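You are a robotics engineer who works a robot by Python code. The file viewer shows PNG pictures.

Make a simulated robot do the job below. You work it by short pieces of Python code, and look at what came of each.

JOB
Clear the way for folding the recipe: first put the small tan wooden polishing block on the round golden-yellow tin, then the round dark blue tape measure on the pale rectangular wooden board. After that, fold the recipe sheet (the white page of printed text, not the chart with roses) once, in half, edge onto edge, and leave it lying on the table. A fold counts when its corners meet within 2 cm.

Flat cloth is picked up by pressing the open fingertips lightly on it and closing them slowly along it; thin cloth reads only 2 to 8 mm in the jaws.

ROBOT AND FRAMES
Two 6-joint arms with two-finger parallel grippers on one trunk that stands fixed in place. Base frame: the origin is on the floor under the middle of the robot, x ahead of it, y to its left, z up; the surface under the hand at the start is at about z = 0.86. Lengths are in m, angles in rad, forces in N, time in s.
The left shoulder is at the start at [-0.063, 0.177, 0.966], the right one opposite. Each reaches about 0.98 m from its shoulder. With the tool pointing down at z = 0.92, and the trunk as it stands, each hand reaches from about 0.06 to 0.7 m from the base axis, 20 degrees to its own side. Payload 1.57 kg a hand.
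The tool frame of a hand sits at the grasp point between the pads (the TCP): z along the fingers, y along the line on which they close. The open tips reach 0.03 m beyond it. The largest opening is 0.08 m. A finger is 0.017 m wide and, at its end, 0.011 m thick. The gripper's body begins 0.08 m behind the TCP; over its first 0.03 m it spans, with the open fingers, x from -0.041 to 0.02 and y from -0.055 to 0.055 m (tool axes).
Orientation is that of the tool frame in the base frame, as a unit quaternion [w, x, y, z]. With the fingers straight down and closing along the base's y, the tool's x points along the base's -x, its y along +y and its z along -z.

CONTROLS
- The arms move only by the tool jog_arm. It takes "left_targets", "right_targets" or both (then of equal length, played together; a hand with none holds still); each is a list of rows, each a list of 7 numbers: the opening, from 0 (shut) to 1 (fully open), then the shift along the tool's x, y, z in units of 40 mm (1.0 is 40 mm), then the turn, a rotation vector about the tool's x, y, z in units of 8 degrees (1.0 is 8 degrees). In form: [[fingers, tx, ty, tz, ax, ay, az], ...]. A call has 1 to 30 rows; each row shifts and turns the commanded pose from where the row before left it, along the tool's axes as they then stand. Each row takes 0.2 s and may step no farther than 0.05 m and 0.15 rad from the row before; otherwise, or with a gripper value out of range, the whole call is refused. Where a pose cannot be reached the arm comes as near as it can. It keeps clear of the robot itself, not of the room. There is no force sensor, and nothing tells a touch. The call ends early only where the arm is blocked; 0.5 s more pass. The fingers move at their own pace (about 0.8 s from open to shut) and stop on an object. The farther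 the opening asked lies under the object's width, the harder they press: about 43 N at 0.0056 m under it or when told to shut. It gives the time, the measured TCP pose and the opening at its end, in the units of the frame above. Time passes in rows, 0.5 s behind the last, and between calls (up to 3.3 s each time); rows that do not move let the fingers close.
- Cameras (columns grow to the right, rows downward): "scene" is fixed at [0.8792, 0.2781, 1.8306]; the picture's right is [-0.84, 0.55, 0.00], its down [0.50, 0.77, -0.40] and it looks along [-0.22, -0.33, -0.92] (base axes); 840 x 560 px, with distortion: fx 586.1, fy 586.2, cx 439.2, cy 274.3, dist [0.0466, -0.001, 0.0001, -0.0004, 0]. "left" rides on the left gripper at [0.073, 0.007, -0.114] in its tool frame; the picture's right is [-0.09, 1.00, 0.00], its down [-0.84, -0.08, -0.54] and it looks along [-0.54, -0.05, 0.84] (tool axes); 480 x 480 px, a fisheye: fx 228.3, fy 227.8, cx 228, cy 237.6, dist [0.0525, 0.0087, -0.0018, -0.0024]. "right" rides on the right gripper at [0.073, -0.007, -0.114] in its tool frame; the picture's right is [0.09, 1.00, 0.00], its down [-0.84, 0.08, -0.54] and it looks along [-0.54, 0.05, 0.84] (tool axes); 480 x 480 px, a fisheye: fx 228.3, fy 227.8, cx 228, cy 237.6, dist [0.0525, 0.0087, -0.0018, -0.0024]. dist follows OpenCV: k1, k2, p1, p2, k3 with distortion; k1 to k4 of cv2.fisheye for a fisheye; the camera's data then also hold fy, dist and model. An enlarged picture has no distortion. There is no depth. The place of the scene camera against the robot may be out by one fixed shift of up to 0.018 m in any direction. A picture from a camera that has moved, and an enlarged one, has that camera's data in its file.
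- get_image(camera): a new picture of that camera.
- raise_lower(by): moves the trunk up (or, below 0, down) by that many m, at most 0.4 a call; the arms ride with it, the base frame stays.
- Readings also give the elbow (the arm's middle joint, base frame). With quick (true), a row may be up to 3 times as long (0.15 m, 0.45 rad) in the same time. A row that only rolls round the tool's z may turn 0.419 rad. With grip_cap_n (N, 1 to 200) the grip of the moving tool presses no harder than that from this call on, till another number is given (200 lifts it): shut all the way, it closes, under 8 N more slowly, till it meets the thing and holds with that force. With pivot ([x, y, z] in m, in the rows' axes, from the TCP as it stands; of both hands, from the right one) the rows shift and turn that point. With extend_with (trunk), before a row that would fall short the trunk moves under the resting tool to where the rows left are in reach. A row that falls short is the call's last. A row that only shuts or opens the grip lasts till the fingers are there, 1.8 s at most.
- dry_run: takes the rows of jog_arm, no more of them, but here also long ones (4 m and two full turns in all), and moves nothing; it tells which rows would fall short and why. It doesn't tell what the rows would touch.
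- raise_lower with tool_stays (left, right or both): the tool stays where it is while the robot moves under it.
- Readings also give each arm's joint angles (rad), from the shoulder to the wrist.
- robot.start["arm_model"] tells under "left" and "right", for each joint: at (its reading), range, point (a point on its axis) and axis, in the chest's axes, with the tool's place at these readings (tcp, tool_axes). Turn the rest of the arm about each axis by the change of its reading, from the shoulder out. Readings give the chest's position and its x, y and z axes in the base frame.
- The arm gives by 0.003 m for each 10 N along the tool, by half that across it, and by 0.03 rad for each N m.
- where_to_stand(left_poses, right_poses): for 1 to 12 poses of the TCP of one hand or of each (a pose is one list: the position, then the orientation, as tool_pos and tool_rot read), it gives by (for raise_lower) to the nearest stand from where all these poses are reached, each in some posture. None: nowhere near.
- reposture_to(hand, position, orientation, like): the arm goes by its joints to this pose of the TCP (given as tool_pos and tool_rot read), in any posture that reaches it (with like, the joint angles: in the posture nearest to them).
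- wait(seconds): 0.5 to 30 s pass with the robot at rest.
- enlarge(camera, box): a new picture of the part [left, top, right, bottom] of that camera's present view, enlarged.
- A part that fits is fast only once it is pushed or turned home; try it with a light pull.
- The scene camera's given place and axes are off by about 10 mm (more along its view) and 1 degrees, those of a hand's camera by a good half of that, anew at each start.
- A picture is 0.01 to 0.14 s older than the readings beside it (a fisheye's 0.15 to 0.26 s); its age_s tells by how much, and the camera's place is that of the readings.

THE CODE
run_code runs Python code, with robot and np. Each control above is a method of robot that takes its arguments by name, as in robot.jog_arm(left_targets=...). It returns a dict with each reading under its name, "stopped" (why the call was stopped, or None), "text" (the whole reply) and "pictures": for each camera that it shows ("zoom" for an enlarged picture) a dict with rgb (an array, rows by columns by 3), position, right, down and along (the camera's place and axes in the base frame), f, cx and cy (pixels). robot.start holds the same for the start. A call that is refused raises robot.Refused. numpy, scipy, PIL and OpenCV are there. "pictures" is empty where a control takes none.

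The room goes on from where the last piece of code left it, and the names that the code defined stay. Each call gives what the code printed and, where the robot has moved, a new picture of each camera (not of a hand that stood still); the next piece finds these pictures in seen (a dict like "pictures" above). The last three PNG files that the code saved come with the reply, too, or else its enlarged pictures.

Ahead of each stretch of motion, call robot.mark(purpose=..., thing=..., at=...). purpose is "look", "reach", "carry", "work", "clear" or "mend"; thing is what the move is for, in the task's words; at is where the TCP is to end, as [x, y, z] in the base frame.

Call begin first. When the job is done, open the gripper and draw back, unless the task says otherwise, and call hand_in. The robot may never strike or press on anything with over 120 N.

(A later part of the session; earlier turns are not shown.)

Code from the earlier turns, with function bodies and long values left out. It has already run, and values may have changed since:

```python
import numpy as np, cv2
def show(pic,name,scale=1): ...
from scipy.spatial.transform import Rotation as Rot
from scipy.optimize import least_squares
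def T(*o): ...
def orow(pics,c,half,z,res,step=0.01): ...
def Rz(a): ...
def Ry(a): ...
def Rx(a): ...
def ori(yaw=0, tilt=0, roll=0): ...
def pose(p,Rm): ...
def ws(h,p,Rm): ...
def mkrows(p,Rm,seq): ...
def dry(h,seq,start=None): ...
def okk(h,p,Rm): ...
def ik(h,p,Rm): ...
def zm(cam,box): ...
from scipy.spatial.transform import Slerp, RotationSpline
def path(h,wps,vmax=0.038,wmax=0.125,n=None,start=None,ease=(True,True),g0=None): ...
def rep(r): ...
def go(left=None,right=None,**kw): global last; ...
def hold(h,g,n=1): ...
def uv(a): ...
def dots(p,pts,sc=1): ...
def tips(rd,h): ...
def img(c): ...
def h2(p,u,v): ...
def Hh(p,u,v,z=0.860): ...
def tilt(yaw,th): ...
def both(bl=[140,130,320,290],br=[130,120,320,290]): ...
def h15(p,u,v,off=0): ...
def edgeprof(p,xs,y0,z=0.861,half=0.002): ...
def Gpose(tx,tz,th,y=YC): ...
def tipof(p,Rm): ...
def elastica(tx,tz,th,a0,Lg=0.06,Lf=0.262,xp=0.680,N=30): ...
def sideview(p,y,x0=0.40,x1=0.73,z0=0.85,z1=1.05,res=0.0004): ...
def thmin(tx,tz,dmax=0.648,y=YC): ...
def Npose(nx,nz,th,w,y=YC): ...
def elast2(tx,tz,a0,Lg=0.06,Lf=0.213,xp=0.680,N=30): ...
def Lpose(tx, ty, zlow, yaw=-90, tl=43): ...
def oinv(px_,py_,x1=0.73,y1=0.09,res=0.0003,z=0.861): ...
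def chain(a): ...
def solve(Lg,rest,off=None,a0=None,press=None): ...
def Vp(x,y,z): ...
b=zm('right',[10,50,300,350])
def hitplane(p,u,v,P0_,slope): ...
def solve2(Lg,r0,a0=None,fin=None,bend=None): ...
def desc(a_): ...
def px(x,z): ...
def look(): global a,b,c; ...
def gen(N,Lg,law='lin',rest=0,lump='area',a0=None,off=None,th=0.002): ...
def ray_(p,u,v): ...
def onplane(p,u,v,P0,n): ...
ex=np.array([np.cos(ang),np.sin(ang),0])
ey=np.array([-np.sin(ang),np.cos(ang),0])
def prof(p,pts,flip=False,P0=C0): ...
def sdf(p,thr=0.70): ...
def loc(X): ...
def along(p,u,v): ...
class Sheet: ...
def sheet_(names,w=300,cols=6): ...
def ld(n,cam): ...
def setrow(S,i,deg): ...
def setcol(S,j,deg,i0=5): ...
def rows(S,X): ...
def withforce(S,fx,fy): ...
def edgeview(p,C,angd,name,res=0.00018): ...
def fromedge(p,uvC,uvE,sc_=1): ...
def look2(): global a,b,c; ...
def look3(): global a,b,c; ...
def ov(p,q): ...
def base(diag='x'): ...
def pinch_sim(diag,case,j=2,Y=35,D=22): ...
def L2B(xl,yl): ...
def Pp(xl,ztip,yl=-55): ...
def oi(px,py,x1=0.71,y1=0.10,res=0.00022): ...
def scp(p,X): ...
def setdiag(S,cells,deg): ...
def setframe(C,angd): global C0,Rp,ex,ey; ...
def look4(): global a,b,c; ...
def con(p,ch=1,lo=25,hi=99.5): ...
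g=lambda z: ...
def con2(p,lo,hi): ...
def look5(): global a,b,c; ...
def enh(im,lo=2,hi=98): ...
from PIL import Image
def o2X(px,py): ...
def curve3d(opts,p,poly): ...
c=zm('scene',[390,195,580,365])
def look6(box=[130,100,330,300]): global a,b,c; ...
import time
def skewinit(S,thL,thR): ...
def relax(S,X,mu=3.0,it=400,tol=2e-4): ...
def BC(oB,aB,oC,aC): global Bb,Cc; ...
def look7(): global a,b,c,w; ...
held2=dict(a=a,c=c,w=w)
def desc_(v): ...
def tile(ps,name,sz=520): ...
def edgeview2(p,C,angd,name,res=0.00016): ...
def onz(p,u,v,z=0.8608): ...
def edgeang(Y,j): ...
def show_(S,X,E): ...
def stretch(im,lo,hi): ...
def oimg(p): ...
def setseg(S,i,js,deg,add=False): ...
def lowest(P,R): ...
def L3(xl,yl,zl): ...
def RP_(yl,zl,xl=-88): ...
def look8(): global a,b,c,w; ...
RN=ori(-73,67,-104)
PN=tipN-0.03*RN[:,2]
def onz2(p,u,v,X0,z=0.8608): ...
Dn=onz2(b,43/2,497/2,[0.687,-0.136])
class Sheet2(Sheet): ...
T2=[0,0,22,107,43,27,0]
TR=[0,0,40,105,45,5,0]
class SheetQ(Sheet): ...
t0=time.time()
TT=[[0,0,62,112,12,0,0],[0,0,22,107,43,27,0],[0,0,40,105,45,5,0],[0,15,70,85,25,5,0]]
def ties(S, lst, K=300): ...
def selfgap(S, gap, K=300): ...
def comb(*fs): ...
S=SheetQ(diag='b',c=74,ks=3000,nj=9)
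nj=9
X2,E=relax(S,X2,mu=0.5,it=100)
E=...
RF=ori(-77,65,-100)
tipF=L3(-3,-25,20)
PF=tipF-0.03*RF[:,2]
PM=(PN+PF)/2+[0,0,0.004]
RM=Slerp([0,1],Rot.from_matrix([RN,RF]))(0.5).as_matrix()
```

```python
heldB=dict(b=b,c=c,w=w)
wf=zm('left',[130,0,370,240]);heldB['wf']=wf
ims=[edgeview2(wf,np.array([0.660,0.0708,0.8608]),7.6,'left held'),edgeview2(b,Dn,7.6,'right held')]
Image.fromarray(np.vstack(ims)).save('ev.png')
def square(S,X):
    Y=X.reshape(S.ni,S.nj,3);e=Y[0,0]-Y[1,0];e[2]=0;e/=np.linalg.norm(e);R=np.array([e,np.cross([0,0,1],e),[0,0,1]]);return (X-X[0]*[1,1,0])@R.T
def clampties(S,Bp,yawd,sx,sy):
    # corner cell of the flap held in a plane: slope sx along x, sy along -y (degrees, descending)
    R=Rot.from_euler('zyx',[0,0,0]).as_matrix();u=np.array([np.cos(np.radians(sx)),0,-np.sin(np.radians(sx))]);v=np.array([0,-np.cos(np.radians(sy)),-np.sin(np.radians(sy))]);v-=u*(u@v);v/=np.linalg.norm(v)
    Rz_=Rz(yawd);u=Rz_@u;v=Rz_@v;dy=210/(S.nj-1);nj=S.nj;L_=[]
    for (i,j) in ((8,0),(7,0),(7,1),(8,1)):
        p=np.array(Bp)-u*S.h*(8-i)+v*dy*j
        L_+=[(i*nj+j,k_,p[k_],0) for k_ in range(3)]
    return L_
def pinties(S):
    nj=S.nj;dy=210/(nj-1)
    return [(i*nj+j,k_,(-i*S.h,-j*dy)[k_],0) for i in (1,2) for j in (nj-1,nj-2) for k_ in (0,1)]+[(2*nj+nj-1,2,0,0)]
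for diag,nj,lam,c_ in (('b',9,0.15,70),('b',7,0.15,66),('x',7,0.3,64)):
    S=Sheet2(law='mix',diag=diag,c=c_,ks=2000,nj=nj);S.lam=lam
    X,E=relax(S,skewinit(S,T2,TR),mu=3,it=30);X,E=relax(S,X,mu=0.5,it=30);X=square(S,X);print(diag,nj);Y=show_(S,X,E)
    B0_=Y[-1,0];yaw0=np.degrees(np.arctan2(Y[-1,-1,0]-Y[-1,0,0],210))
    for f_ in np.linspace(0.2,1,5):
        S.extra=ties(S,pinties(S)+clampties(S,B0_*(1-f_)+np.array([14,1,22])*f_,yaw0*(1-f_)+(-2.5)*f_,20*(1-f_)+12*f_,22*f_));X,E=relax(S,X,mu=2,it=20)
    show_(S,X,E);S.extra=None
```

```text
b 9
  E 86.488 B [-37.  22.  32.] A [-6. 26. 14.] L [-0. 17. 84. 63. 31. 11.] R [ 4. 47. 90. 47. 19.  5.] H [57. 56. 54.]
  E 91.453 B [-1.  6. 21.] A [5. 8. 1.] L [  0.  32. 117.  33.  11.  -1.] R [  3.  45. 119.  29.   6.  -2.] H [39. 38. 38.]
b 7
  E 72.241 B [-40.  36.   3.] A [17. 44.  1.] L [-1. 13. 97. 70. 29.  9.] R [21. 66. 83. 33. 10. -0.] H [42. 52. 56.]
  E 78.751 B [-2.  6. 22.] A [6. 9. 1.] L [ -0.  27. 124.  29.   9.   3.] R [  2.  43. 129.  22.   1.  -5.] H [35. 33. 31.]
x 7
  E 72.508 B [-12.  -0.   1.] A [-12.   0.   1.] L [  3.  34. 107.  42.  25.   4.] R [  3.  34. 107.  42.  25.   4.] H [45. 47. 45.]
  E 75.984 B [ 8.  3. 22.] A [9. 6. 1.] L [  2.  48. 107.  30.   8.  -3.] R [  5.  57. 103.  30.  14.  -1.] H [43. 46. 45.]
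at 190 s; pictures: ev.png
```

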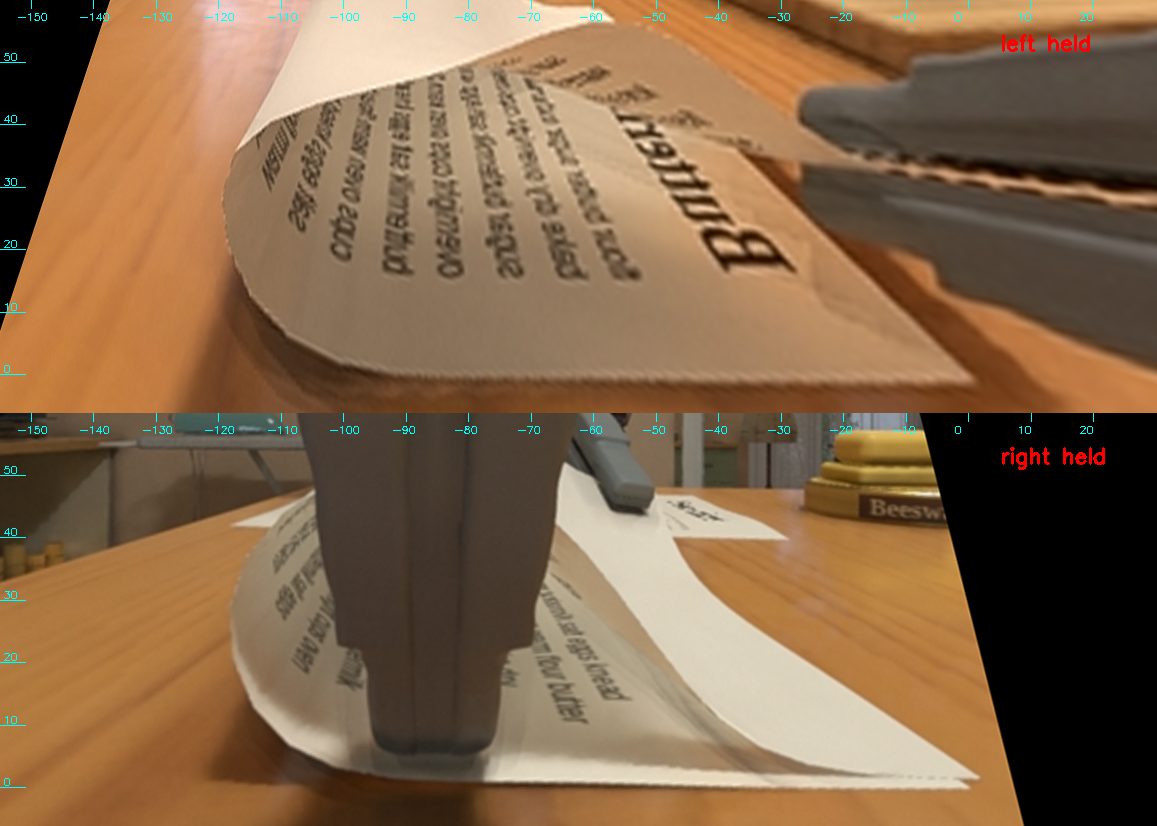

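```python
robot.mark(purpose='clear',thing='recipe sheet',at=PF.tolist())
go(left=[(PF,RF,0.16)])
look8()
```

```text
left [0.6542 0.0725 0.8943] err mm [-0.   0.4  0.6] rot deg [-0.15  0.11 -0.23] w 0.0125
right [ 0.6015 -0.1535  0.8899] err mm [0.3 0.7 3. ] rot deg [-0.02  0.11 -0.15] w 0.0002
stopped: None clock 190.1 chest [-0.0935, -0.0007, 0.9708]
at 191 s; pictures: scene, left, s.png, w.png, b.png
```

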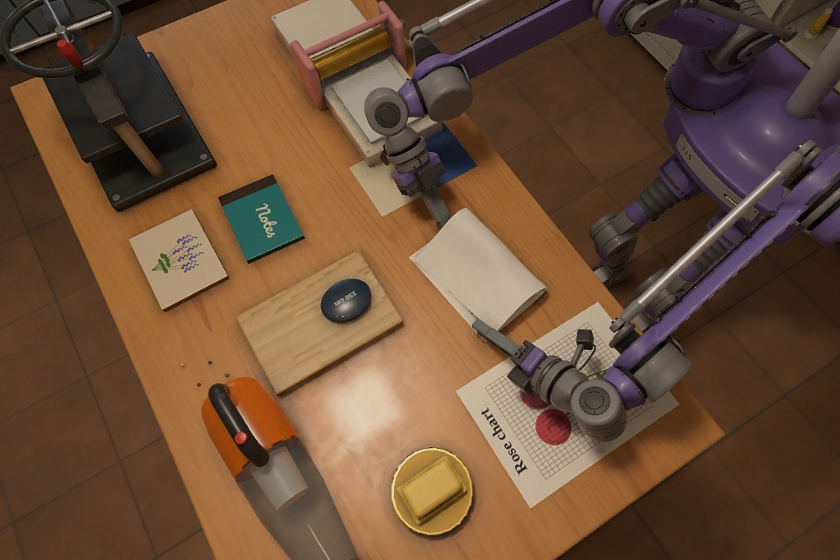

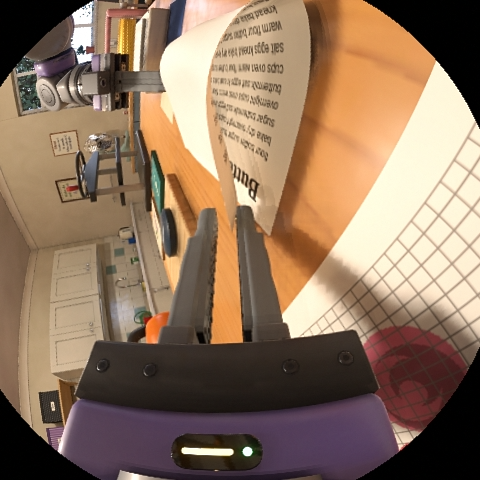

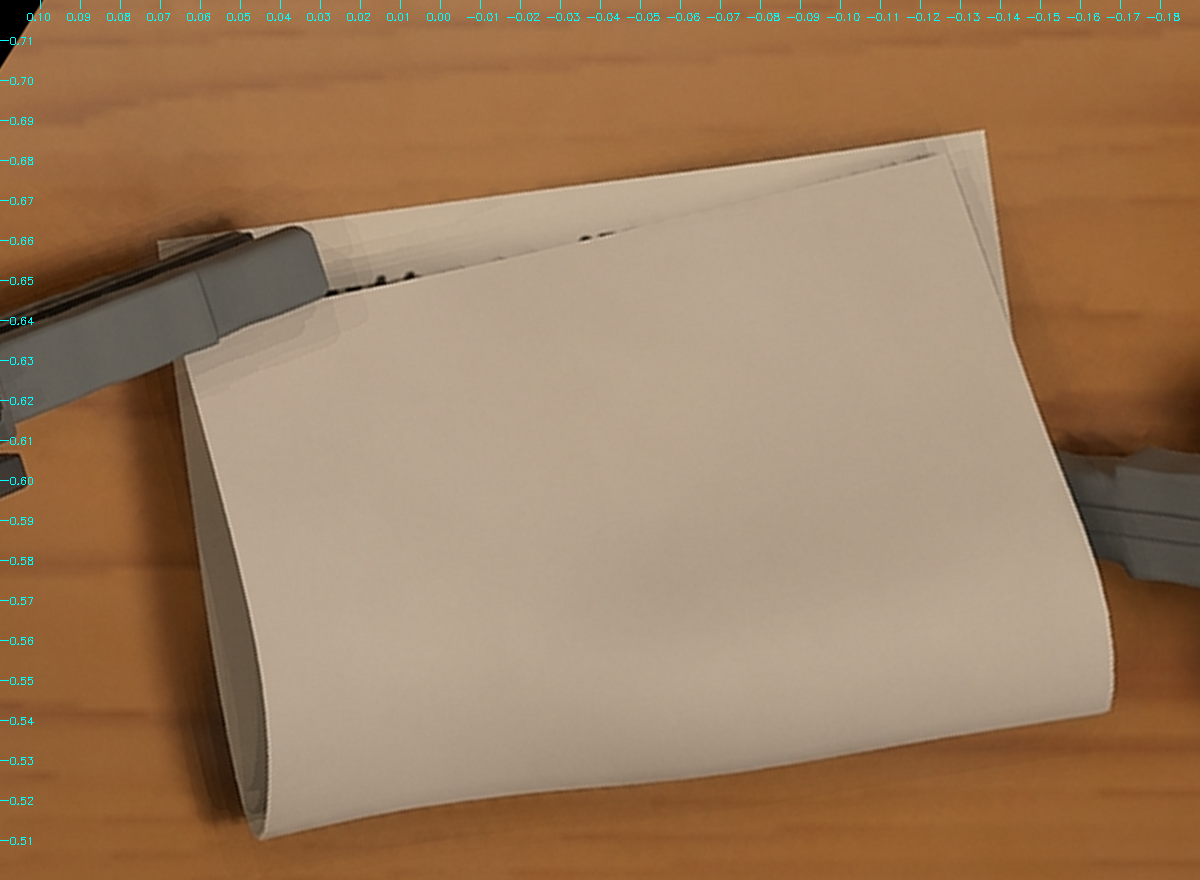

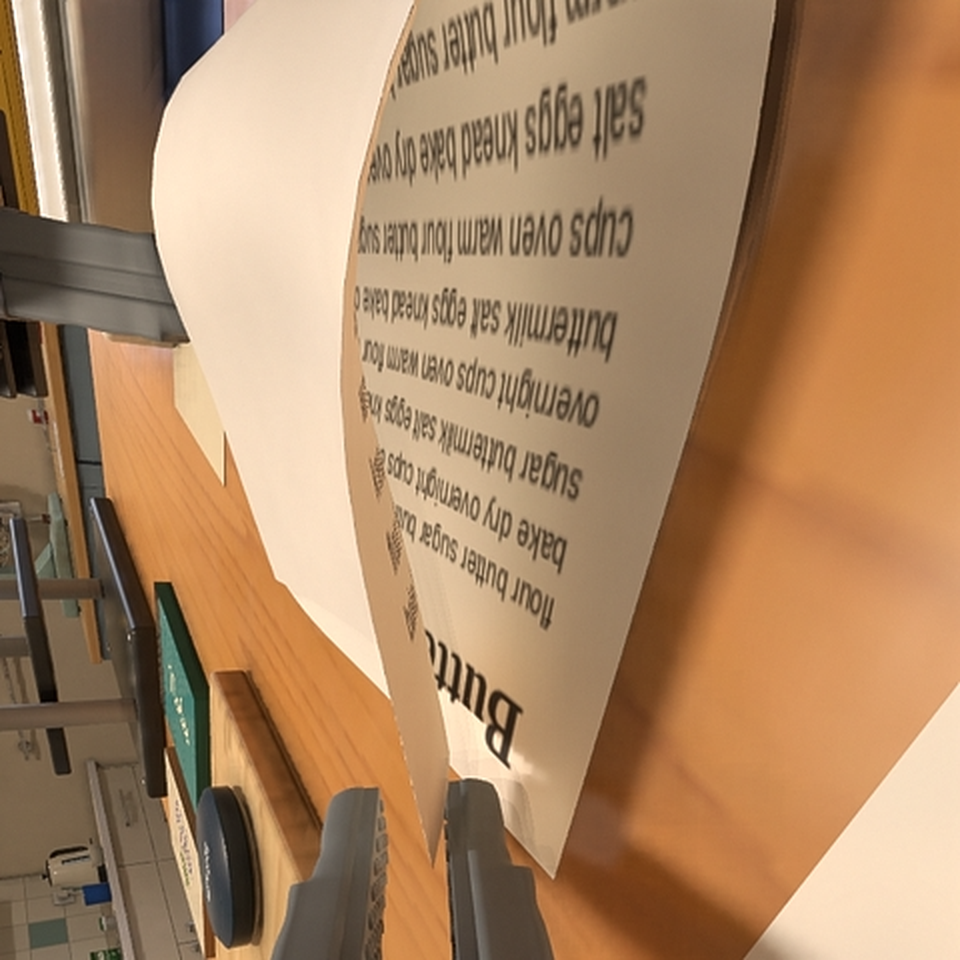

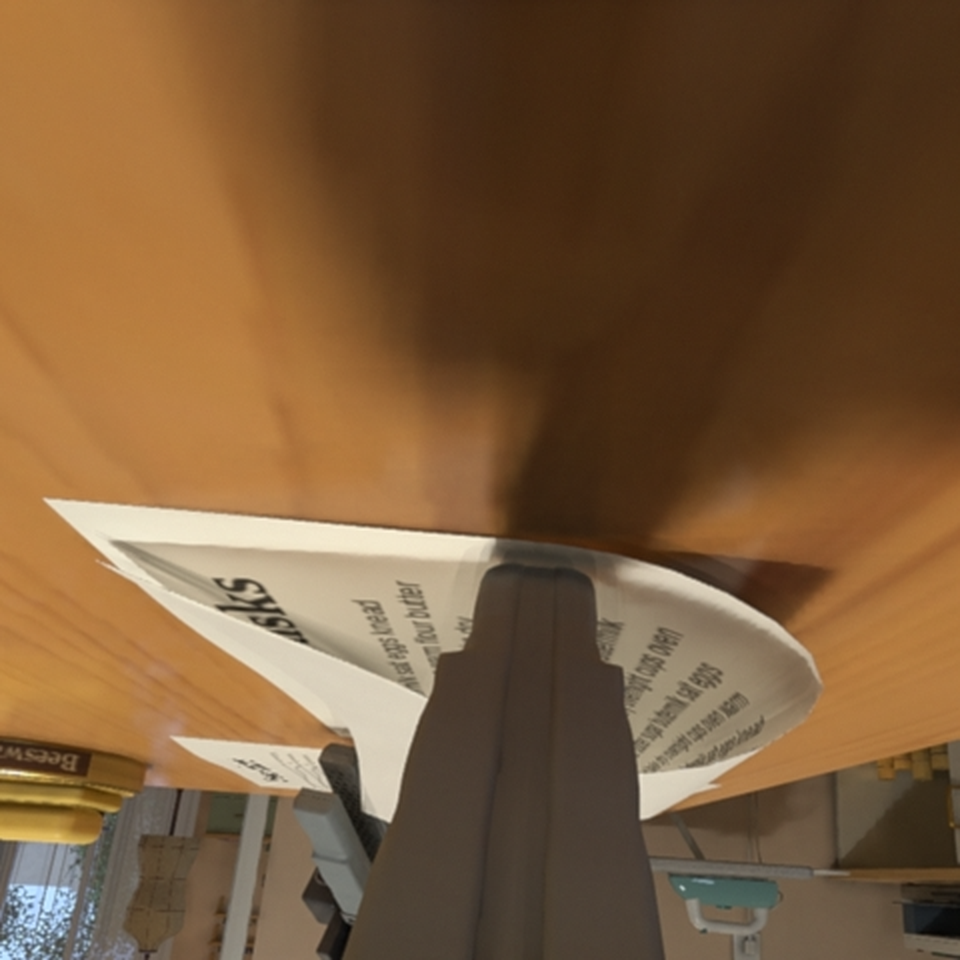

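```python
def lowties(S):
    nj=S.nj;dy=210/(nj-1)
    return [(i*nj+j,k_,(-i*S.h,-j*dy)[k_],0) for i in (0,1) for j in range(nj) for k_ in (0,1)]+[(2*nj+nj-1,2,0,0)]
for diag,nj,lam,c_ in (('b',9,0.15,68),('b',7,0.15,66),('a',7,0.15,66),('x',7,0.3,64),('y',7,0.3,64)):
    S=Sheet2(law='mix',diag=diag,c=c_,ks=5000,nj=nj);S.lam=lam
    X,E=relax(S,skewinit(S,T2,TR),mu=3,it=30);X=square(S,X);print(diag,nj);Y=show_(S,X,E)
    B0_=Y[-1,0];yaw0=np.degrees(np.arctan2(Y[-1,-1,0]-Y[-1,0,0],210))
    for f_ in list(np.linspace(0.2,1,5))+[1,1]:
        S.extra=ties(S,lowties(S)+clampties(S,B0_*(1-f_)+np.array([12.6,-2,22])*f_,yaw0*(1-f_)+(-2.5)*f_,20*(1-f_)+12*f_,22*f_),K=3000);X,E=relax(S,X,mu=2,it=20)
    X,E=S.solve(X,3000);show_(S,X,E);S.extra=None
```

```text
b 9
  E 81.150 B [-27.  19.  12.] A [-1. 21.  1.] L [ -0.  19. 101.  57.  26.   9.] R [  5.  50. 100.  41.  15.   3.] H [46. 47. 49.]
  E 87.890 B [12. -2. 22.] A [7. 2. 1.] L [ -0.  56. 104.  27.   6.  -2.] R [  5.  49. 116.  29.   5.  -4.] H [43. 42. 41.]
b 7
  E 72.441 B [-46.  34.  11.] A [ 7. 42.  1.] L [-0.  9. 89. 75. 33. 11.] R [14. 59. 90. 38. 12.  0.] H [46. 51. 54.]
  E 81.990 B [12. -2. 22.] A [8. 2. 1.] L [ -0.  56. 106.  25.   6.  -1.] R [  7.  46. 121.  27.   1.  -6.] H [42. 40. 38.]
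a 7
  E 72.442 B [  7. -41.   1.] A [-45. -34.  10.] L [14. 59. 91. 38. 12.  0.] R [-0.  9. 90. 74. 32. 11.] H [54. 51. 46.]
  E 82.513 B [13. -2. 22.] A [7. 2. 1.] L [  2.  55. 105.  29.   1.   1.] R [ -0.  58. 104.  32.  12.   1.] H [43. 43. 43.]
x 7
  E 73.318 B [-12.   0.   1.] A [-12.   0.   1.] L [  2.  34. 108.  43.  24.   4.] R [  2.  34. 108.  43.  24.   4.] H [44. 45. 44.]
  E 76.928 B [13. -2. 22.] A [7. 2. 1.] L [  1.  56. 105.  27.   4.  -0.] R [  4.  57. 101.  32.  15.  -1.] H [43. 46. 46.]
y 7
  E 73.258 B [-11.  -0.   1.] A [-11.   0.   1.] L [ -0.  38. 103.  50.  16.   6.] R [ -0.  38. 103.  50.  16.   6.] H [46. 44. 46.]
  E 78.337 B [13. -2. 22.] A [7. 2. 1.] L [  0.  58. 101.  33.   1.  -0.] R [  2.  58. 100.  39.   8.  -2.] H [45. 44. 46.]
at 191 s; pictures: none, as the robot has not moved
```

```python
pics=[]
for k_,v_ in list(globals().items()):
    if isinstance(v_,dict) and 'rgb' in v_ and k_ not in('v_','p'): pics.append((k_,v_))
print([(k_,v_.get('cam'),np.round(v_['position'],2).tolist()) for k_,v_ in pics])
def sheet_of(items,name,n=5,sz=320):
    ims=[]
    for k_,v_ in items:
        im=cv2.resize(v_['rgb'].astype(np.uint8),(sz,sz));cv2.putText(im,k_,(5,20),0,0.7,(255,0,0),2);ims.append(im)
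    while len(ims)%n: ims.append(np.zeros((sz,sz,3),np.uint8))
    Image.fromarray(np.vstack([np.hstack(ims[i:i+n]) for i in range(0,len(ims),n)])).save(name)
sheet_of(pics[:20],'t1.png');sheet_of(pics[20:40],'t2.png')
if len(pics)>40: sheet_of(pics[40:60],'t3.png')
```

```text
[('z', 'left', [0.61, 0.26, 0.99]), ('L', 'left', [0.4, 0.15, 1.28]), ('LT', 'left', [0.4, 0.15, 1.28]), ('sb', 'scene', [0.88, 0.28, 1.83]), ('lf', 'left', [0.52, 0.14, 0.92]), ('rf', 'right', [0.44, -0.18, 1.24]), ('pic', 'left', [0.4, 0.15, 1.28]), ('a', 'left', [0.54, 0.21, 0.96]), ('b', 'right', [0.63, -0.28, 0.92]), ('sm', 'scene', [0.88, 0.28, 1.83]), ('rm', 'right', [0.44, -0.18, 1.24]), ('l2', 'left', [0.57, 0.17, 0.96]), ('lfull', 'left', [0.57, 0.17, 0.96]), ('a2', 'left', [0.61, 0.27, 0.98]), ('b2', 'right', [0.66, -0.18, 0.96]), ('sh', 'scene', [0.88, 0.28, 1.83]), ('r3p', 'right', [0.5, -0.32, 0.98]), ('l3p', 'left', [0.47, 0.12, 1.06]), ('s3p', 'scene', [0.88, 0.28, 1.83]), ('e0', 'left', [0.47, 0.12, 1.06]), ('c', 'scene', [0.88, 0.28, 1.83]), ('lf_', 'left', [0.67, 0.17, 0.92]), ('c2', 'scene', [0.88, 0.28, 1.83]), ('a3', 'left', [0.67, 0.17, 0.92]), ('sc', 'scene', [0.88, 0.28, 1.83]), ('a4', 'left', [0.56, 0.13, 0.97]), ('b5', 'right', [0.56, -0.14, 1.05]), ('a5', 'left', [0.6, 0.25, 0.99]), ('c5', 'scene', [0.88, 0.28, 1.83]), ('pb', 'right', [0.56, -0.17, 1.04]), ('a6', 'left', [0.6, 0.25, 0.99]), ('z1', 'left', [0.52, 0.14, 0.92]), ('z2', 'left', [0.52, 0.14, 0.92]), ('a_held', 'left', [0.52, 0.14, 0.92]), ('b_held', 'right', [0.6, -0.08, 1.01]), ('c_held', 'scene', [0.88, 0.28, 1.83]), ('zB', 'left', [0.52, 0.14, 0.92]), ('zL', 'left', [0.52, 0.14, 0.92]), ('zA', 'left', [0.52, 0.14, 0.92]), ('c_free', 'scene', [0.88, 0.28, 1.83]), ('b_free', 'right', [0.6, -0.08, 1.06]), ('cc',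 'scene', [0.88, 0.28, 1.82]), ('rz', 'right', [0.6, -0.08, 1.06]), ('sz', 'scene', [0.88, 0.28, 1.83]), ('lz', 'left', [0.52, 0.14, 0.92]), ('pa', 'left', [0.56, 0.18, 0.96]), ('pc', 'scene', [0.88, 0.28, 1.83]), ('p317', 'left', [0.56, 0.18, 0.96]), ('p332', 'left', [0.56, 0.13, 0.97]), ('p349', 'left', [0.6, 0.25, 0.99]), ('rf_', 'right', [0.68, -0.16, 0.93]), ('sz2', 'scene', [0.88, 0.28, 1.83]), ('rz2', 'right', [0.56, -0.07, 1.01]), ('aL', 'left', [0.61, 0.26, 0.99]), ('cS', 'scene', [0.88, 0.28, 1.83]), ('bR', 'right', [0.58, -0.07, 1.06]), ('aL2', 'left', [0.61, 0.26, 0.99]), ('cS2', 'scene', [0.88, 0.28, 1.83]), ('e1', 'right', [0.68, -0.16, 0.92]), ('e2', 'left', [0.53, 0.16, 0.94]), ('e3', 'right', [0.68, -0.16, 0.92]), ('zz', 'right', [0.68, -0.16, 0.93]), ('c3', 'scene', [0.88, 0.28, 1.83]), ('w', 'left', [0.56, 0.16, 0.95]), ('bb', 'right', [0.57, -0.08, 1.04]), ('scz', 'scene', [0.88, 0.28, 1.83]), ('wf', 'left', [0.56, 0.16, 0.95])]
at 191 s; pictures: t1.png, t2.png, t3.png
```

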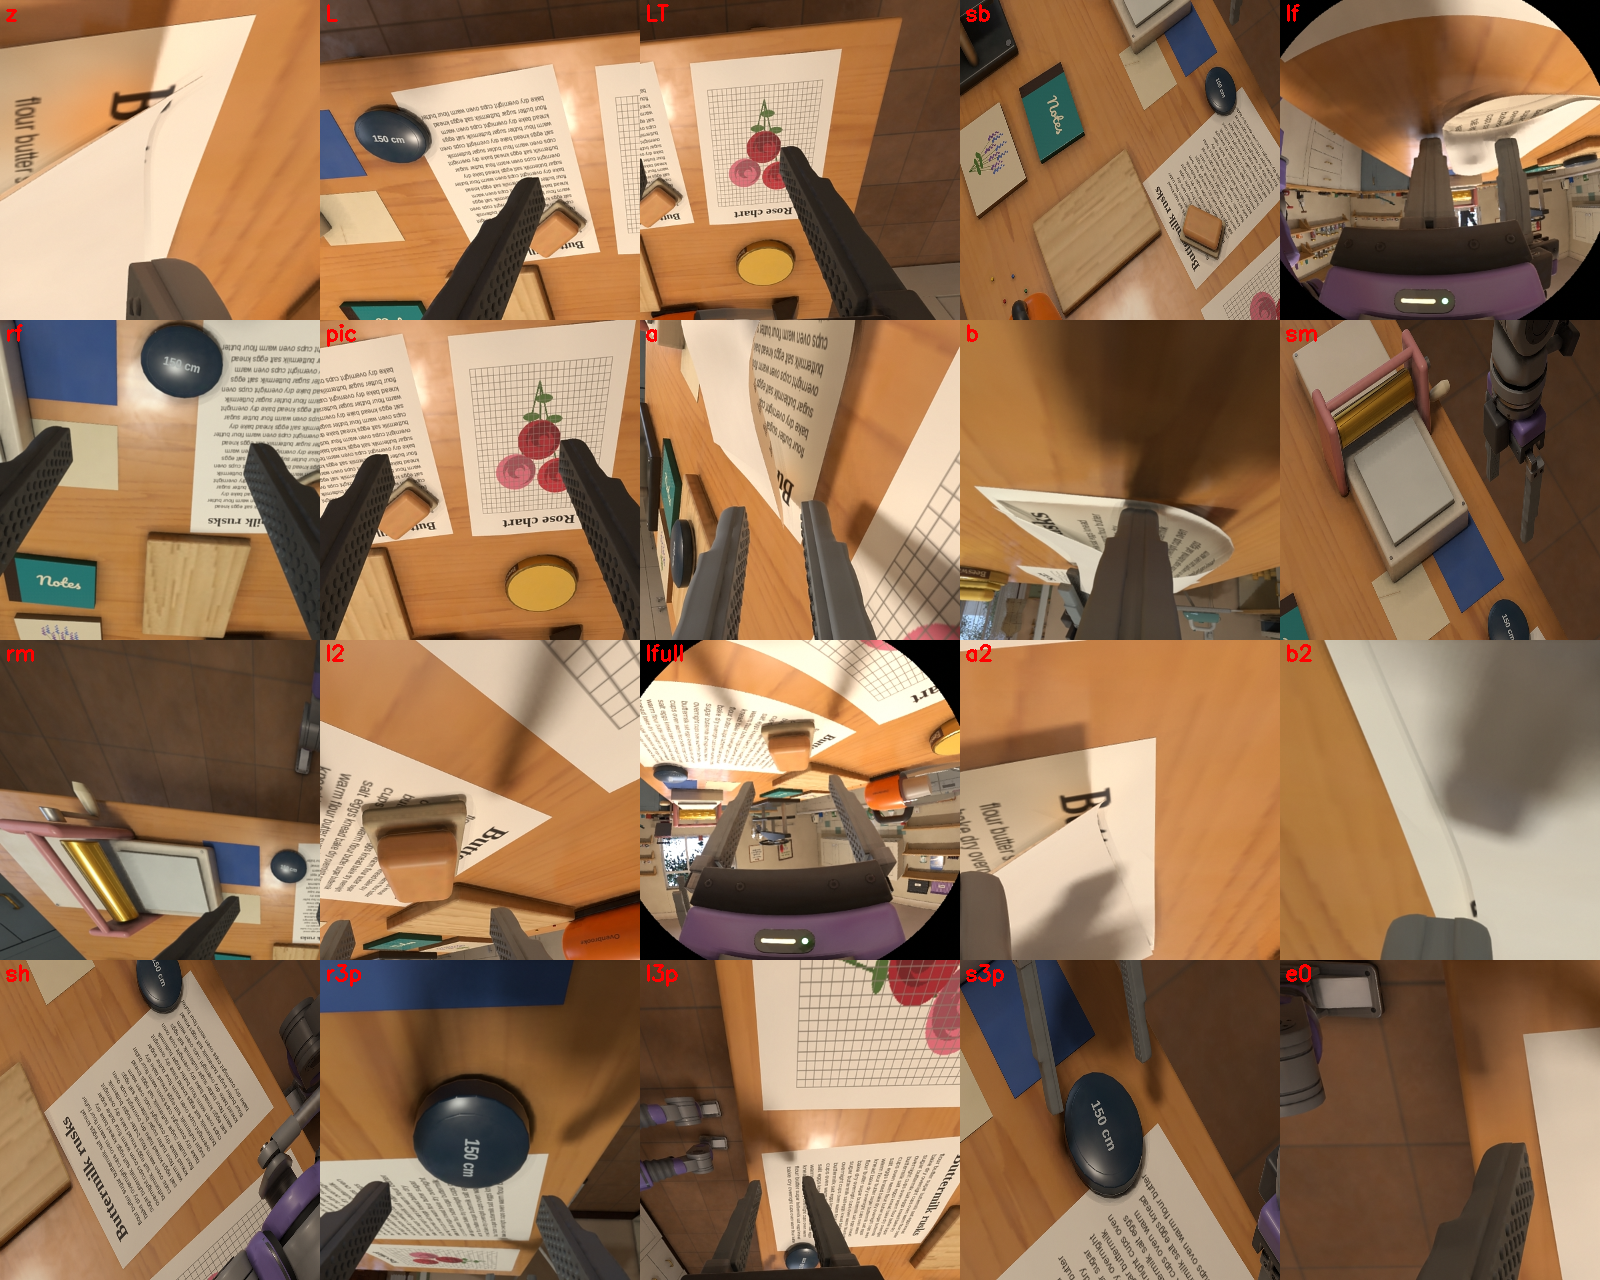

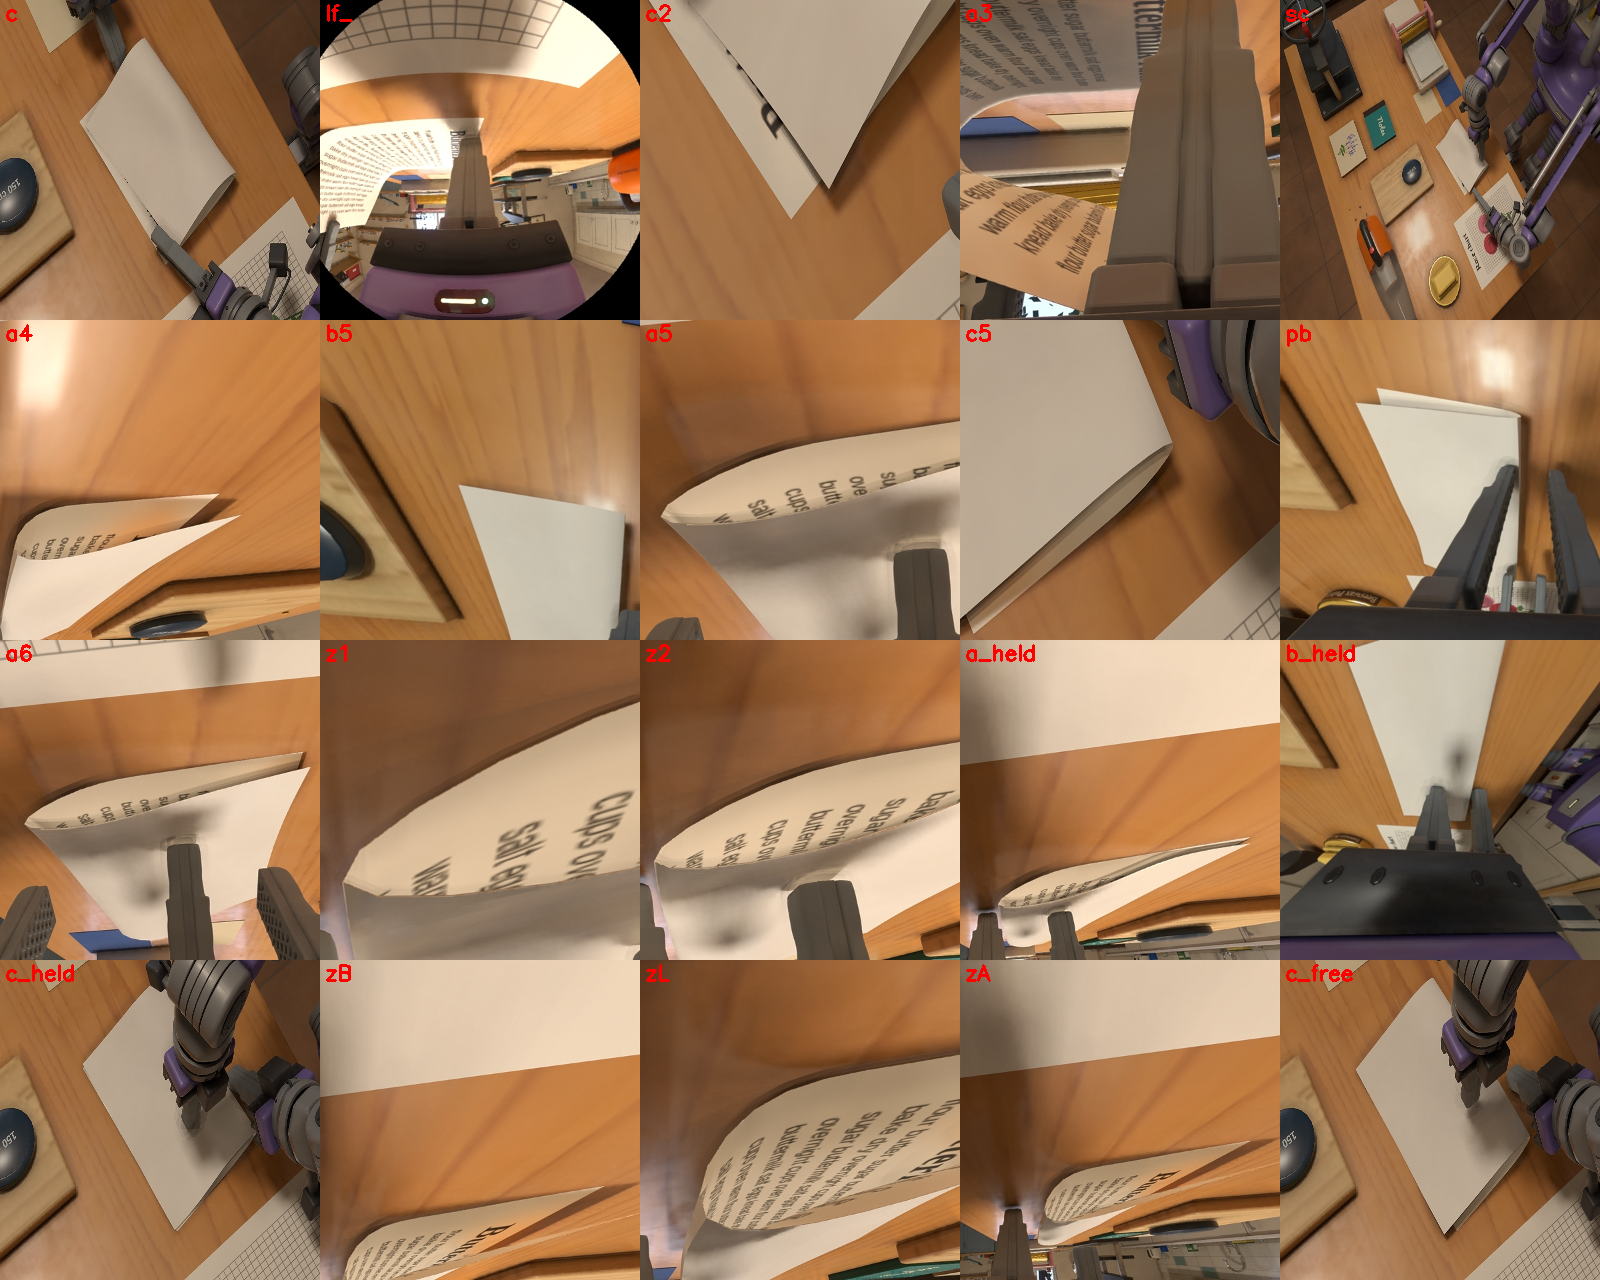

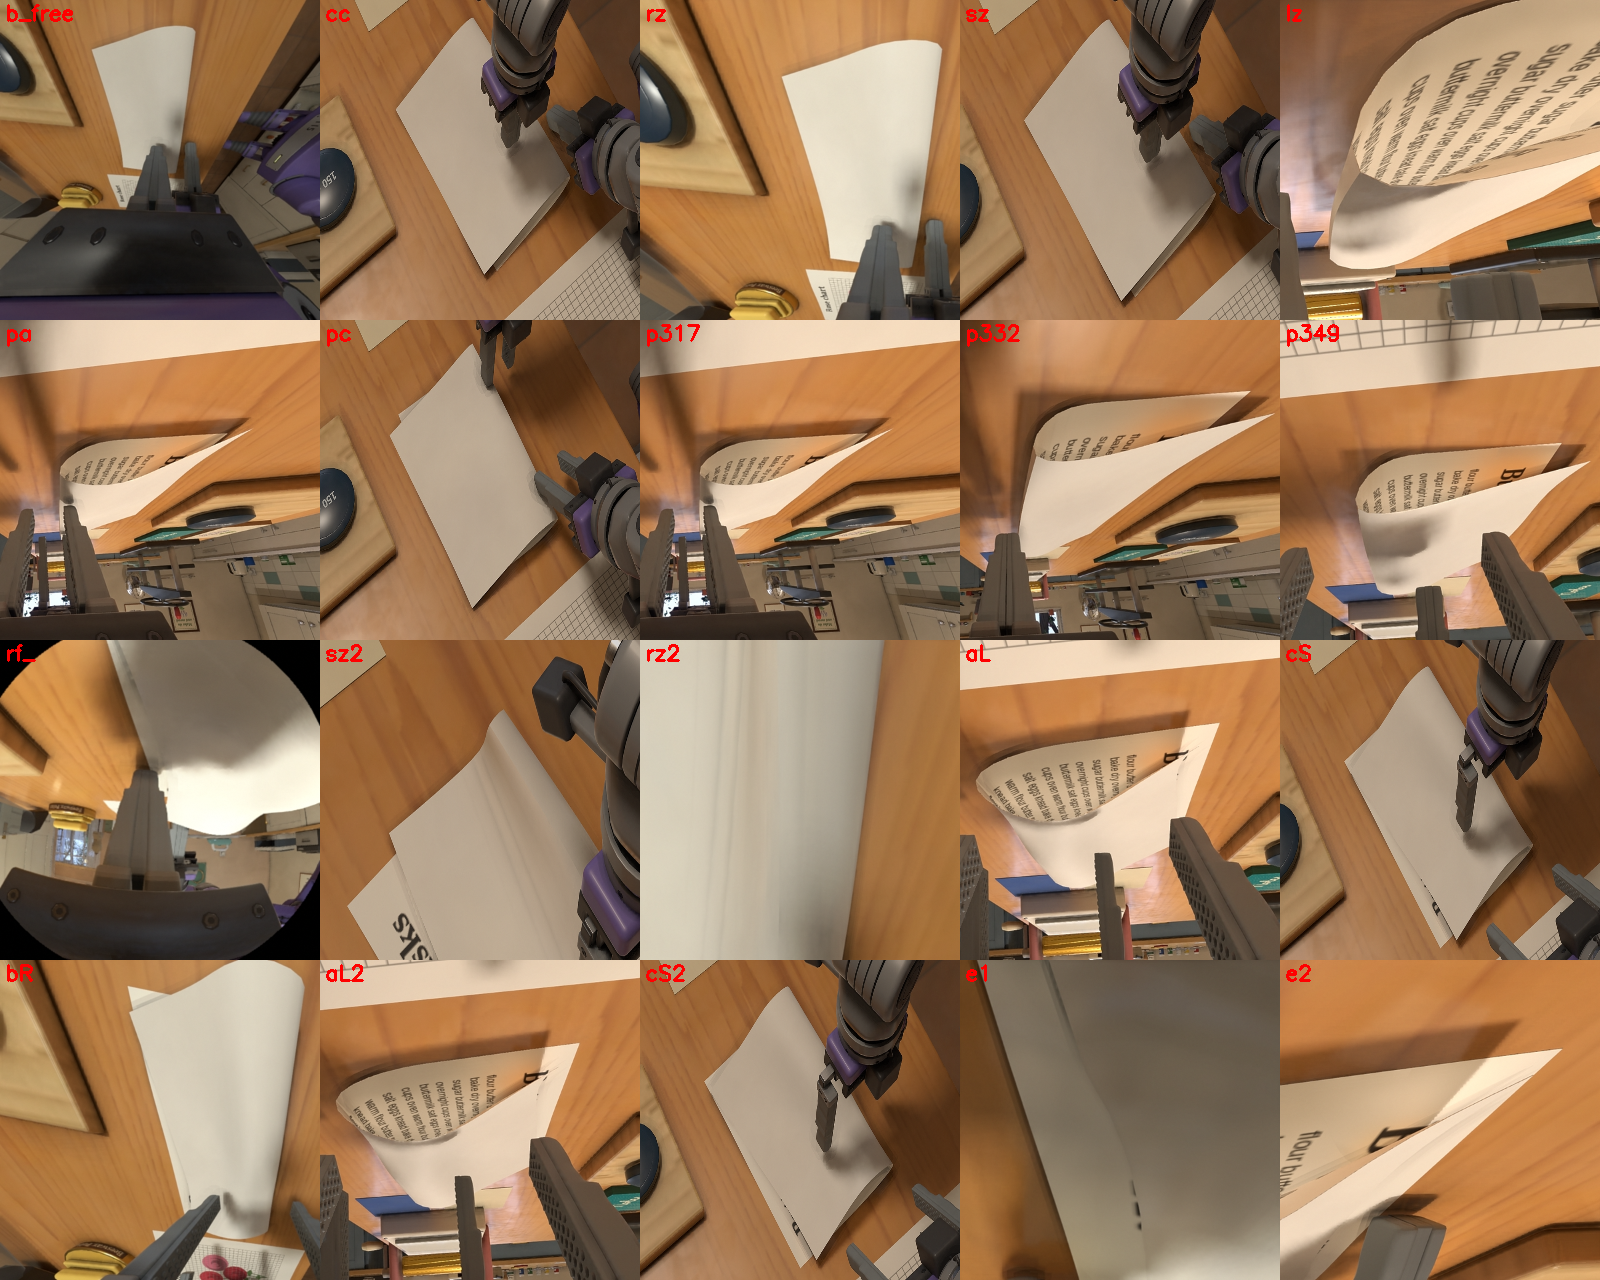

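```python
def prof_(Y,j): return ' '.join('(%d,%d)'%(round(p[0]),round(p[2])) for p in Y[3:,j])
for diag,nj,lam,c_ in (('b',9,0.15,68),('b',7,0.15,66),('a',7,0.15,66),('x',7,0.3,64),('y',7,0.3,64),('b',7,1.0,48),('x',7,1.0,52)):
    S=Sheet2(law='mix',diag=diag,c=c_,ks=5000,nj=nj);S.lam=lam
    X,E=relax(S,skewinit(S,T2,TR),mu=3,it=30);X=square(S,X);print(diag,nj,lam);Y=show_(S,X,E)
    for z5 in (35,25,15,8,3):
        S.extra=comb(selfgap(S,3),ties(S,[(5*nj+1,2,z5,-1)],K=2000));X,E=relax(S,X,mu=2,it=15)
    X,E=relax(S,X,mu=0.5,it=40);Y=show_(S,X,E);print('     ',prof_(Y,0),'|',prof_(Y,-1));S.extra=None
print('real: left (-111,0) (-148,0) (-111,2) (-74,6) (-45,26) (-12,30); A lifted')
for nm,ov_,av_ in (('A',(1063,181),(96,281)),('B',(230,222),(358,597))):
    print(nm,loc(T(scp(held2['c'],o2X(*ov_)),h2(held2['a'],*av_))[0]).round(0))
```

```text
b 9 0.15
  E 81.150 B [-27.  19.  12.] A [-1. 21.  1.] L [ -0.  19. 101.  57.  26.   9.] R [  5.  50. 100.  41.  15.   3.] H [46. 47. 49.]
  E 84.157 B [-0.  0.  1.] A [0. 0. 1.] L [ -0.   0. 175.   8.  -1.  -1.] R [  0.  10. 168.   9.  -3.  -4.] H [3. 6. 8.]
      (-111,0) (-149,0) (-112,3) (-74,2) (-37,1) (0,1) | (-111,0) (-148,6) (-111,8) (-74,3) (-37,1) (0,1)
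b 7 0.15
  E 72.441 B [-46.  34.  11.] A [ 7. 42.  1.] L [-0.  9. 89. 75. 33. 11.] R [14. 59. 90. 38. 12.  0.] H [46. 51. 54.]
  E 76.914 B [-0.  1.  1.] A [0. 1. 1.] L [ -0.  -0. 174.   9.  -1.  -2.] R [  0.  12. 169.   6.  -5.  -3.] H [4. 6. 7.]
      (-111,0) (-149,0) (-112,4) (-75,2) (-37,1) (0,1) | (-111,0) (-148,7) (-111,7) (-74,3) (-37,1) (0,1)
a 7 0.15
  E 72.442 B [  7. -41.   1.] A [-45. -34.  10.] L [14. 59. 91. 38. 12.  0.] R [-0.  9. 90. 74. 32. 11.] H [54. 51. 46.]
  E 76.805 B [ 0. -1.  1.] A [-2. -1.  1.] L [ -0.   7. 175.   1.  -3.  -0.] R [ -0.   0. 165.  19.   3.  -4.] H [4. 7. 9.]
      (-111,0) (-148,4) (-111,3) (-74,1) (-37,1) (0,1) | (-111,0) (-148,0) (-113,9) (-76,7) (-39,2) (-2,1)
x 7 0.3
  E 73.318 B [-12.   0.   1.] A [-12.   0.   1.] L [  2.  34. 108.  43.  24.   4.] R [  2.  34. 108.  43.  24.   4.] H [44. 45. 44.]
  E 79.900 B [ 0. -1.  1.] A [-3. -1.  1.] L [ -1.   1. 176.   5.  -1.  -1.] R [  2.  16. 143.  26.   8.  -3.] H [ 2. 15. 24.]
      (-111,-1) (-148,0) (-111,2) (-74,1) (-37,1) (0,1) | (-111,1) (-147,12) (-112,24) (-75,19) (-39,9) (-3,1)
y 7 0.3
  E 73.258 B [-11.  -0.   1.] A [-11.   0.   1.] L [ -0.  38. 103.  50.  16.   6.] R [ -0.  38. 103.  50.  16.   6.] H [46. 44. 46.]
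  E 79.192 B [ 0. -1.  1.] A [-4. -1.  1.] L [ -1.   2. 174.   6.  -1.  -1.] R [ -0.  23. 132.  37.   5.  -2.] H [ 3. 16. 30.]
      (-111,-1) (-148,0) (-111,3) (-74,2) (-37,1) (0,1) | (-112,0) (-146,14) (-112,30) (-76,22) (-40,11) (-5,1)
b 7 1.0
  E 40.598 B [-61.  33.   1.] A [ 1. 42.  1.] L [-0. -0. 77. 98. 36.  2.] R [  4.  51. 111.  40.   1. -10.] H [39. 44. 41.]
  E 39.767 B [-152.   23.   45.] A [-92.  37.   3.] L [-0.  1.  4. 38. 97. 50.] R [ -0.   1.  34. 112.  60.  14.] H [51. 45. 41.]
      (-111,0) (-149,0) (-186,3) (-213,28) (-186,51) (-152,44) | (-111,0) (-149,0) (-179,21) (-149,41) (-118,25) (-92,2)
x 7 1.0
  E 52.013 B [-19.   1.   1.] A [-19.   0.   1.] L [ 1. 32. 99. 57. 24.  1.] R [ 1. 33. 99. 56. 24.  1.] H [48. 48. 48.]
  E 64.029 B [0. 0. 1.] A [-6.  0.  1.] L [ -1.   4. 176.   2.  -2.  -0.] R [  3.  37. 109.  50.   8.  -4.] H [ 2. 25. 44.]
      (-111,0) (-148,2) (-111,2) (-74,1) (-37,1) (0,1) | (-112,2) (-140,25) (-109,44) (-73,32) (-40,16) (-6,1)
real: left (-111,0) (-148,0) (-111,2) (-74,6) (-45,26) (-12,30); A lifted
A [ -20. -204.   45.]
B [-11. -11.  24.]
at 191 s; pictures: none, as the robot has not moved
```

```python
ez=np.array([0,0,1.])
def flapR(phi,beta,gam,yaw=0):
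    ph,be,ga=np.radians([phi,beta,gam]);Q=Rz(yaw);e1=Q@ex;e2=Q@ey
    t=np.cos(ph)*e1+np.sin(ph)*ez;n=-np.sin(ph)*e1+np.cos(ph)*ez;l=-e2
    l2=np.cos(be)*l-np.sin(be)*n;n2=np.cos(be)*n+np.sin(be)*l
    z=np.cos(ga)*l2+np.sin(ga)*t;y=-n2;return np.stack([np.cross(y,z),y,z],1)
RG=ori(-68,66,-108)
r_=least_squares(lambda q:Rot.from_matrix(flapR(q[0],q[1],q[2],3.8).T@RG).as_rotvec(),[-20,20,10]);print(r_.x,r_.cost)
phi0,beta0,gam0=r_.x
UW=[(-40,-14,25.5,phi0,beta0,3.8),(-58,-16,68,12,12,3),(-108,-19,112,52,4,2),(-168,-21,122,98,-3,1),(-223,-22,93,138,-12,0),(-256,-22,45,160,-20,0),(-266,-22,12,174,-23,0)]
def upose(u):
    R=flapR(u[3],u[4],gam0,u[5]);return L3(*u[:3])-0.03*R[:,2],R
for u in UW:
    P,R=upose(u);print(P.round(3),'low %.3f'%lowest(P,R),'cam',(P+R@[0.073,0.007,-0.114]).round(3),ik('left',P,R))
```

```text
[-23.3402  18.8677  18.3875] 2.679443359182676e-23
[0.612 0.077 0.899] low 0.872 cam [0.509 0.141 0.96 ] [0.147 0.681 0.    2.06  1.202 1.292 0.261 0.509]
[0.589 0.073 0.933] low 0.885 cam [0.47  0.137 0.922] [ 0.154  0.606  0.     2.259  1.524  1.168 -0.386  0.448]
[0.543 0.064 0.967] low 0.895 cam [0.466 0.138 0.883] [ 0.161  0.663  0.     2.394  1.85   1.355 -1.106  0.428]
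[0.495 0.056 0.974] low 0.914 cam [0.508 0.144 0.871] [ 0.161  0.746  0.     2.354  1.889  1.723 -1.836  0.458]
[0.449 0.049 0.952] low 0.891 cam [0.532 0.142 0.9  ] [ 0.151  0.707  0.     2.249  1.598  1.971 -2.532  0.474]
[0.418 0.043 0.912] low 0.871 cam [0.518 0.135 0.909] [ 0.135  0.624  0.     2.264  1.309  1.955 -2.951  0.451]
[0.406 0.041 0.883] low 0.855 cam [0.504 0.131 0.912] [0.127 0.575 0.    2.312 1.175 1.866 3.091 0.427]
at 191 s; pictures: none, as the robot has not moved
```

```python
gam0=0
UW=[(-35,-14,23,-22,24,3.8),(-52,-16,68,10,15,3),(-104,-19,116,50,6,2),(-166,-21,128,92,0,1),(-224,-22,98,128,-12,0),(-258,-22,55,148,-20,0),(-270,-22,26,158,-24,0)]
for u in UW:
    P,R=upose(u);print(P.round(3),'low %.3f'%lowest(P,R),'cam',(P+R@[0.073,0.007,-0.114]).round(3),ik('left',P,R))
P0_,R0_=upose(UW[0])
seq=path('left',[(*upose(u),0) for u in UW[1:]],start=(P0_,R0_),g0=0);print(len(seq))
print(min(lowest(p_,R_) for p_,R_,_ in seq),min((p_+R_@[0.073,0.007,-0.114])[2] for p_,R_,_ in seq))
r=dry('left',[(P0_,R0_,0)]+seq[::2]+[seq[-1]]);print(r['text'][:600])
```

```text
[0.626 0.08  0.895] low 0.864 cam [0.553 0.175 0.96 ] [0.159 0.932 0.    1.838 1.194 1.627 0.221 0.593]
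[0.604 0.076 0.937] low 0.901 cam [0.509 0.172 0.946] [ 0.175  0.727  0.     1.999  1.352  1.478 -0.32   0.531]
[0.552 0.067 0.979] low 0.934 cam [0.483 0.171 0.926] [ 0.186  0.592  0.     2.129  1.544  1.502 -1.029  0.475]
[0.494 0.058 0.989] low 0.967 cam [0.486 0.172 0.916] [ 0.19   0.522  0.     2.219  1.595  1.613 -1.764  0.437]
[0.442 0.049 0.963] low 0.924 cam [0.496 0.167 0.924] [ 0.179  0.491  0.     2.239  1.436  1.76  -2.411  0.424]
[0.409 0.044 0.925] low 0.893 cam [0.48  0.159 0.925] [ 0.162  0.438  0.     2.301  1.267  1.733 -2.774  0.394]
[0.396 0.041 0.898] low 0.874 cam [0.469 0.153 0.92 ] [ 0.148  0.419  0.     2.357  1.182  1.677 -2.942  0.374]
29
0.8670035492367923 0.9160434438776203
every row is in reach
at 191 s; pictures: scene
```

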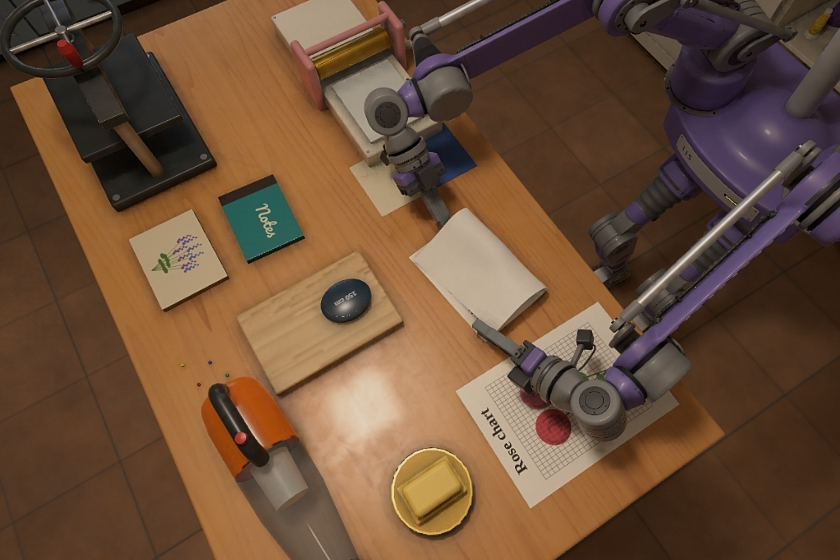

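```python
UW[0]=(-36,-14,24.5,-18,25,3.8)
P0_,R0_=upose(UW[0]);print(lowest(P0_,R0_))
Pe,Re=upose(UW[3])
robot.mark(purpose='mend',thing='recipe sheet',at=Pe.tolist())
go(left=path('left',[(P0_-[0,0,0.0005],R0_,0.25)],n=5)+[(P0_-[0,0,0.0005],R0_,0.0)],grip_cap_n=12)
print(last['left_width'])
if 0.0008<last['left_width']<0.004:
    go(left=path('left',[(*upose(u),0) for u in UW[1:4]]))
def look9():
    global b,c,w
    c=zm('scene',[400,170,640,380]);show(c,'s.png',1.5)
    w=zm('left',[60,0,400,340]);show(w,'w.png',2);b=zm('right',[90,70,400,380]);show(b,'b.png',2)
look9()
```

```text
0.8696357809566841
left [0.6261 0.0811 0.8982] err mm [1.5 1.5 1.1] rot deg [ 0.22 -0.22 -0.07] w 0.0017
right [ 0.6015 -0.1535  0.8899] err mm [0.3 0.7 3. ] rot deg [-0.02  0.11 -0.15] w 0.0002
stopped: None clock 193.4 chest [-0.0935, -0.0007, 0.9708]
0.0017
left [0.4947 0.059  0.9892] err mm [1.  1.3 0.2] rot deg [ 0.16 -0.23 -0.4 ] w 0.0017
right [ 0.6015 -0.1536  0.8899] err mm [0.3 0.6 3. ] rot deg [-0.02  0.11 -0.15] w 0.0002
stopped: None clock 197.7 chest [-0.0934, -0.0007, 0.9708]
at 198 s; pictures: scene, left, s.png, w.png, b.png
```

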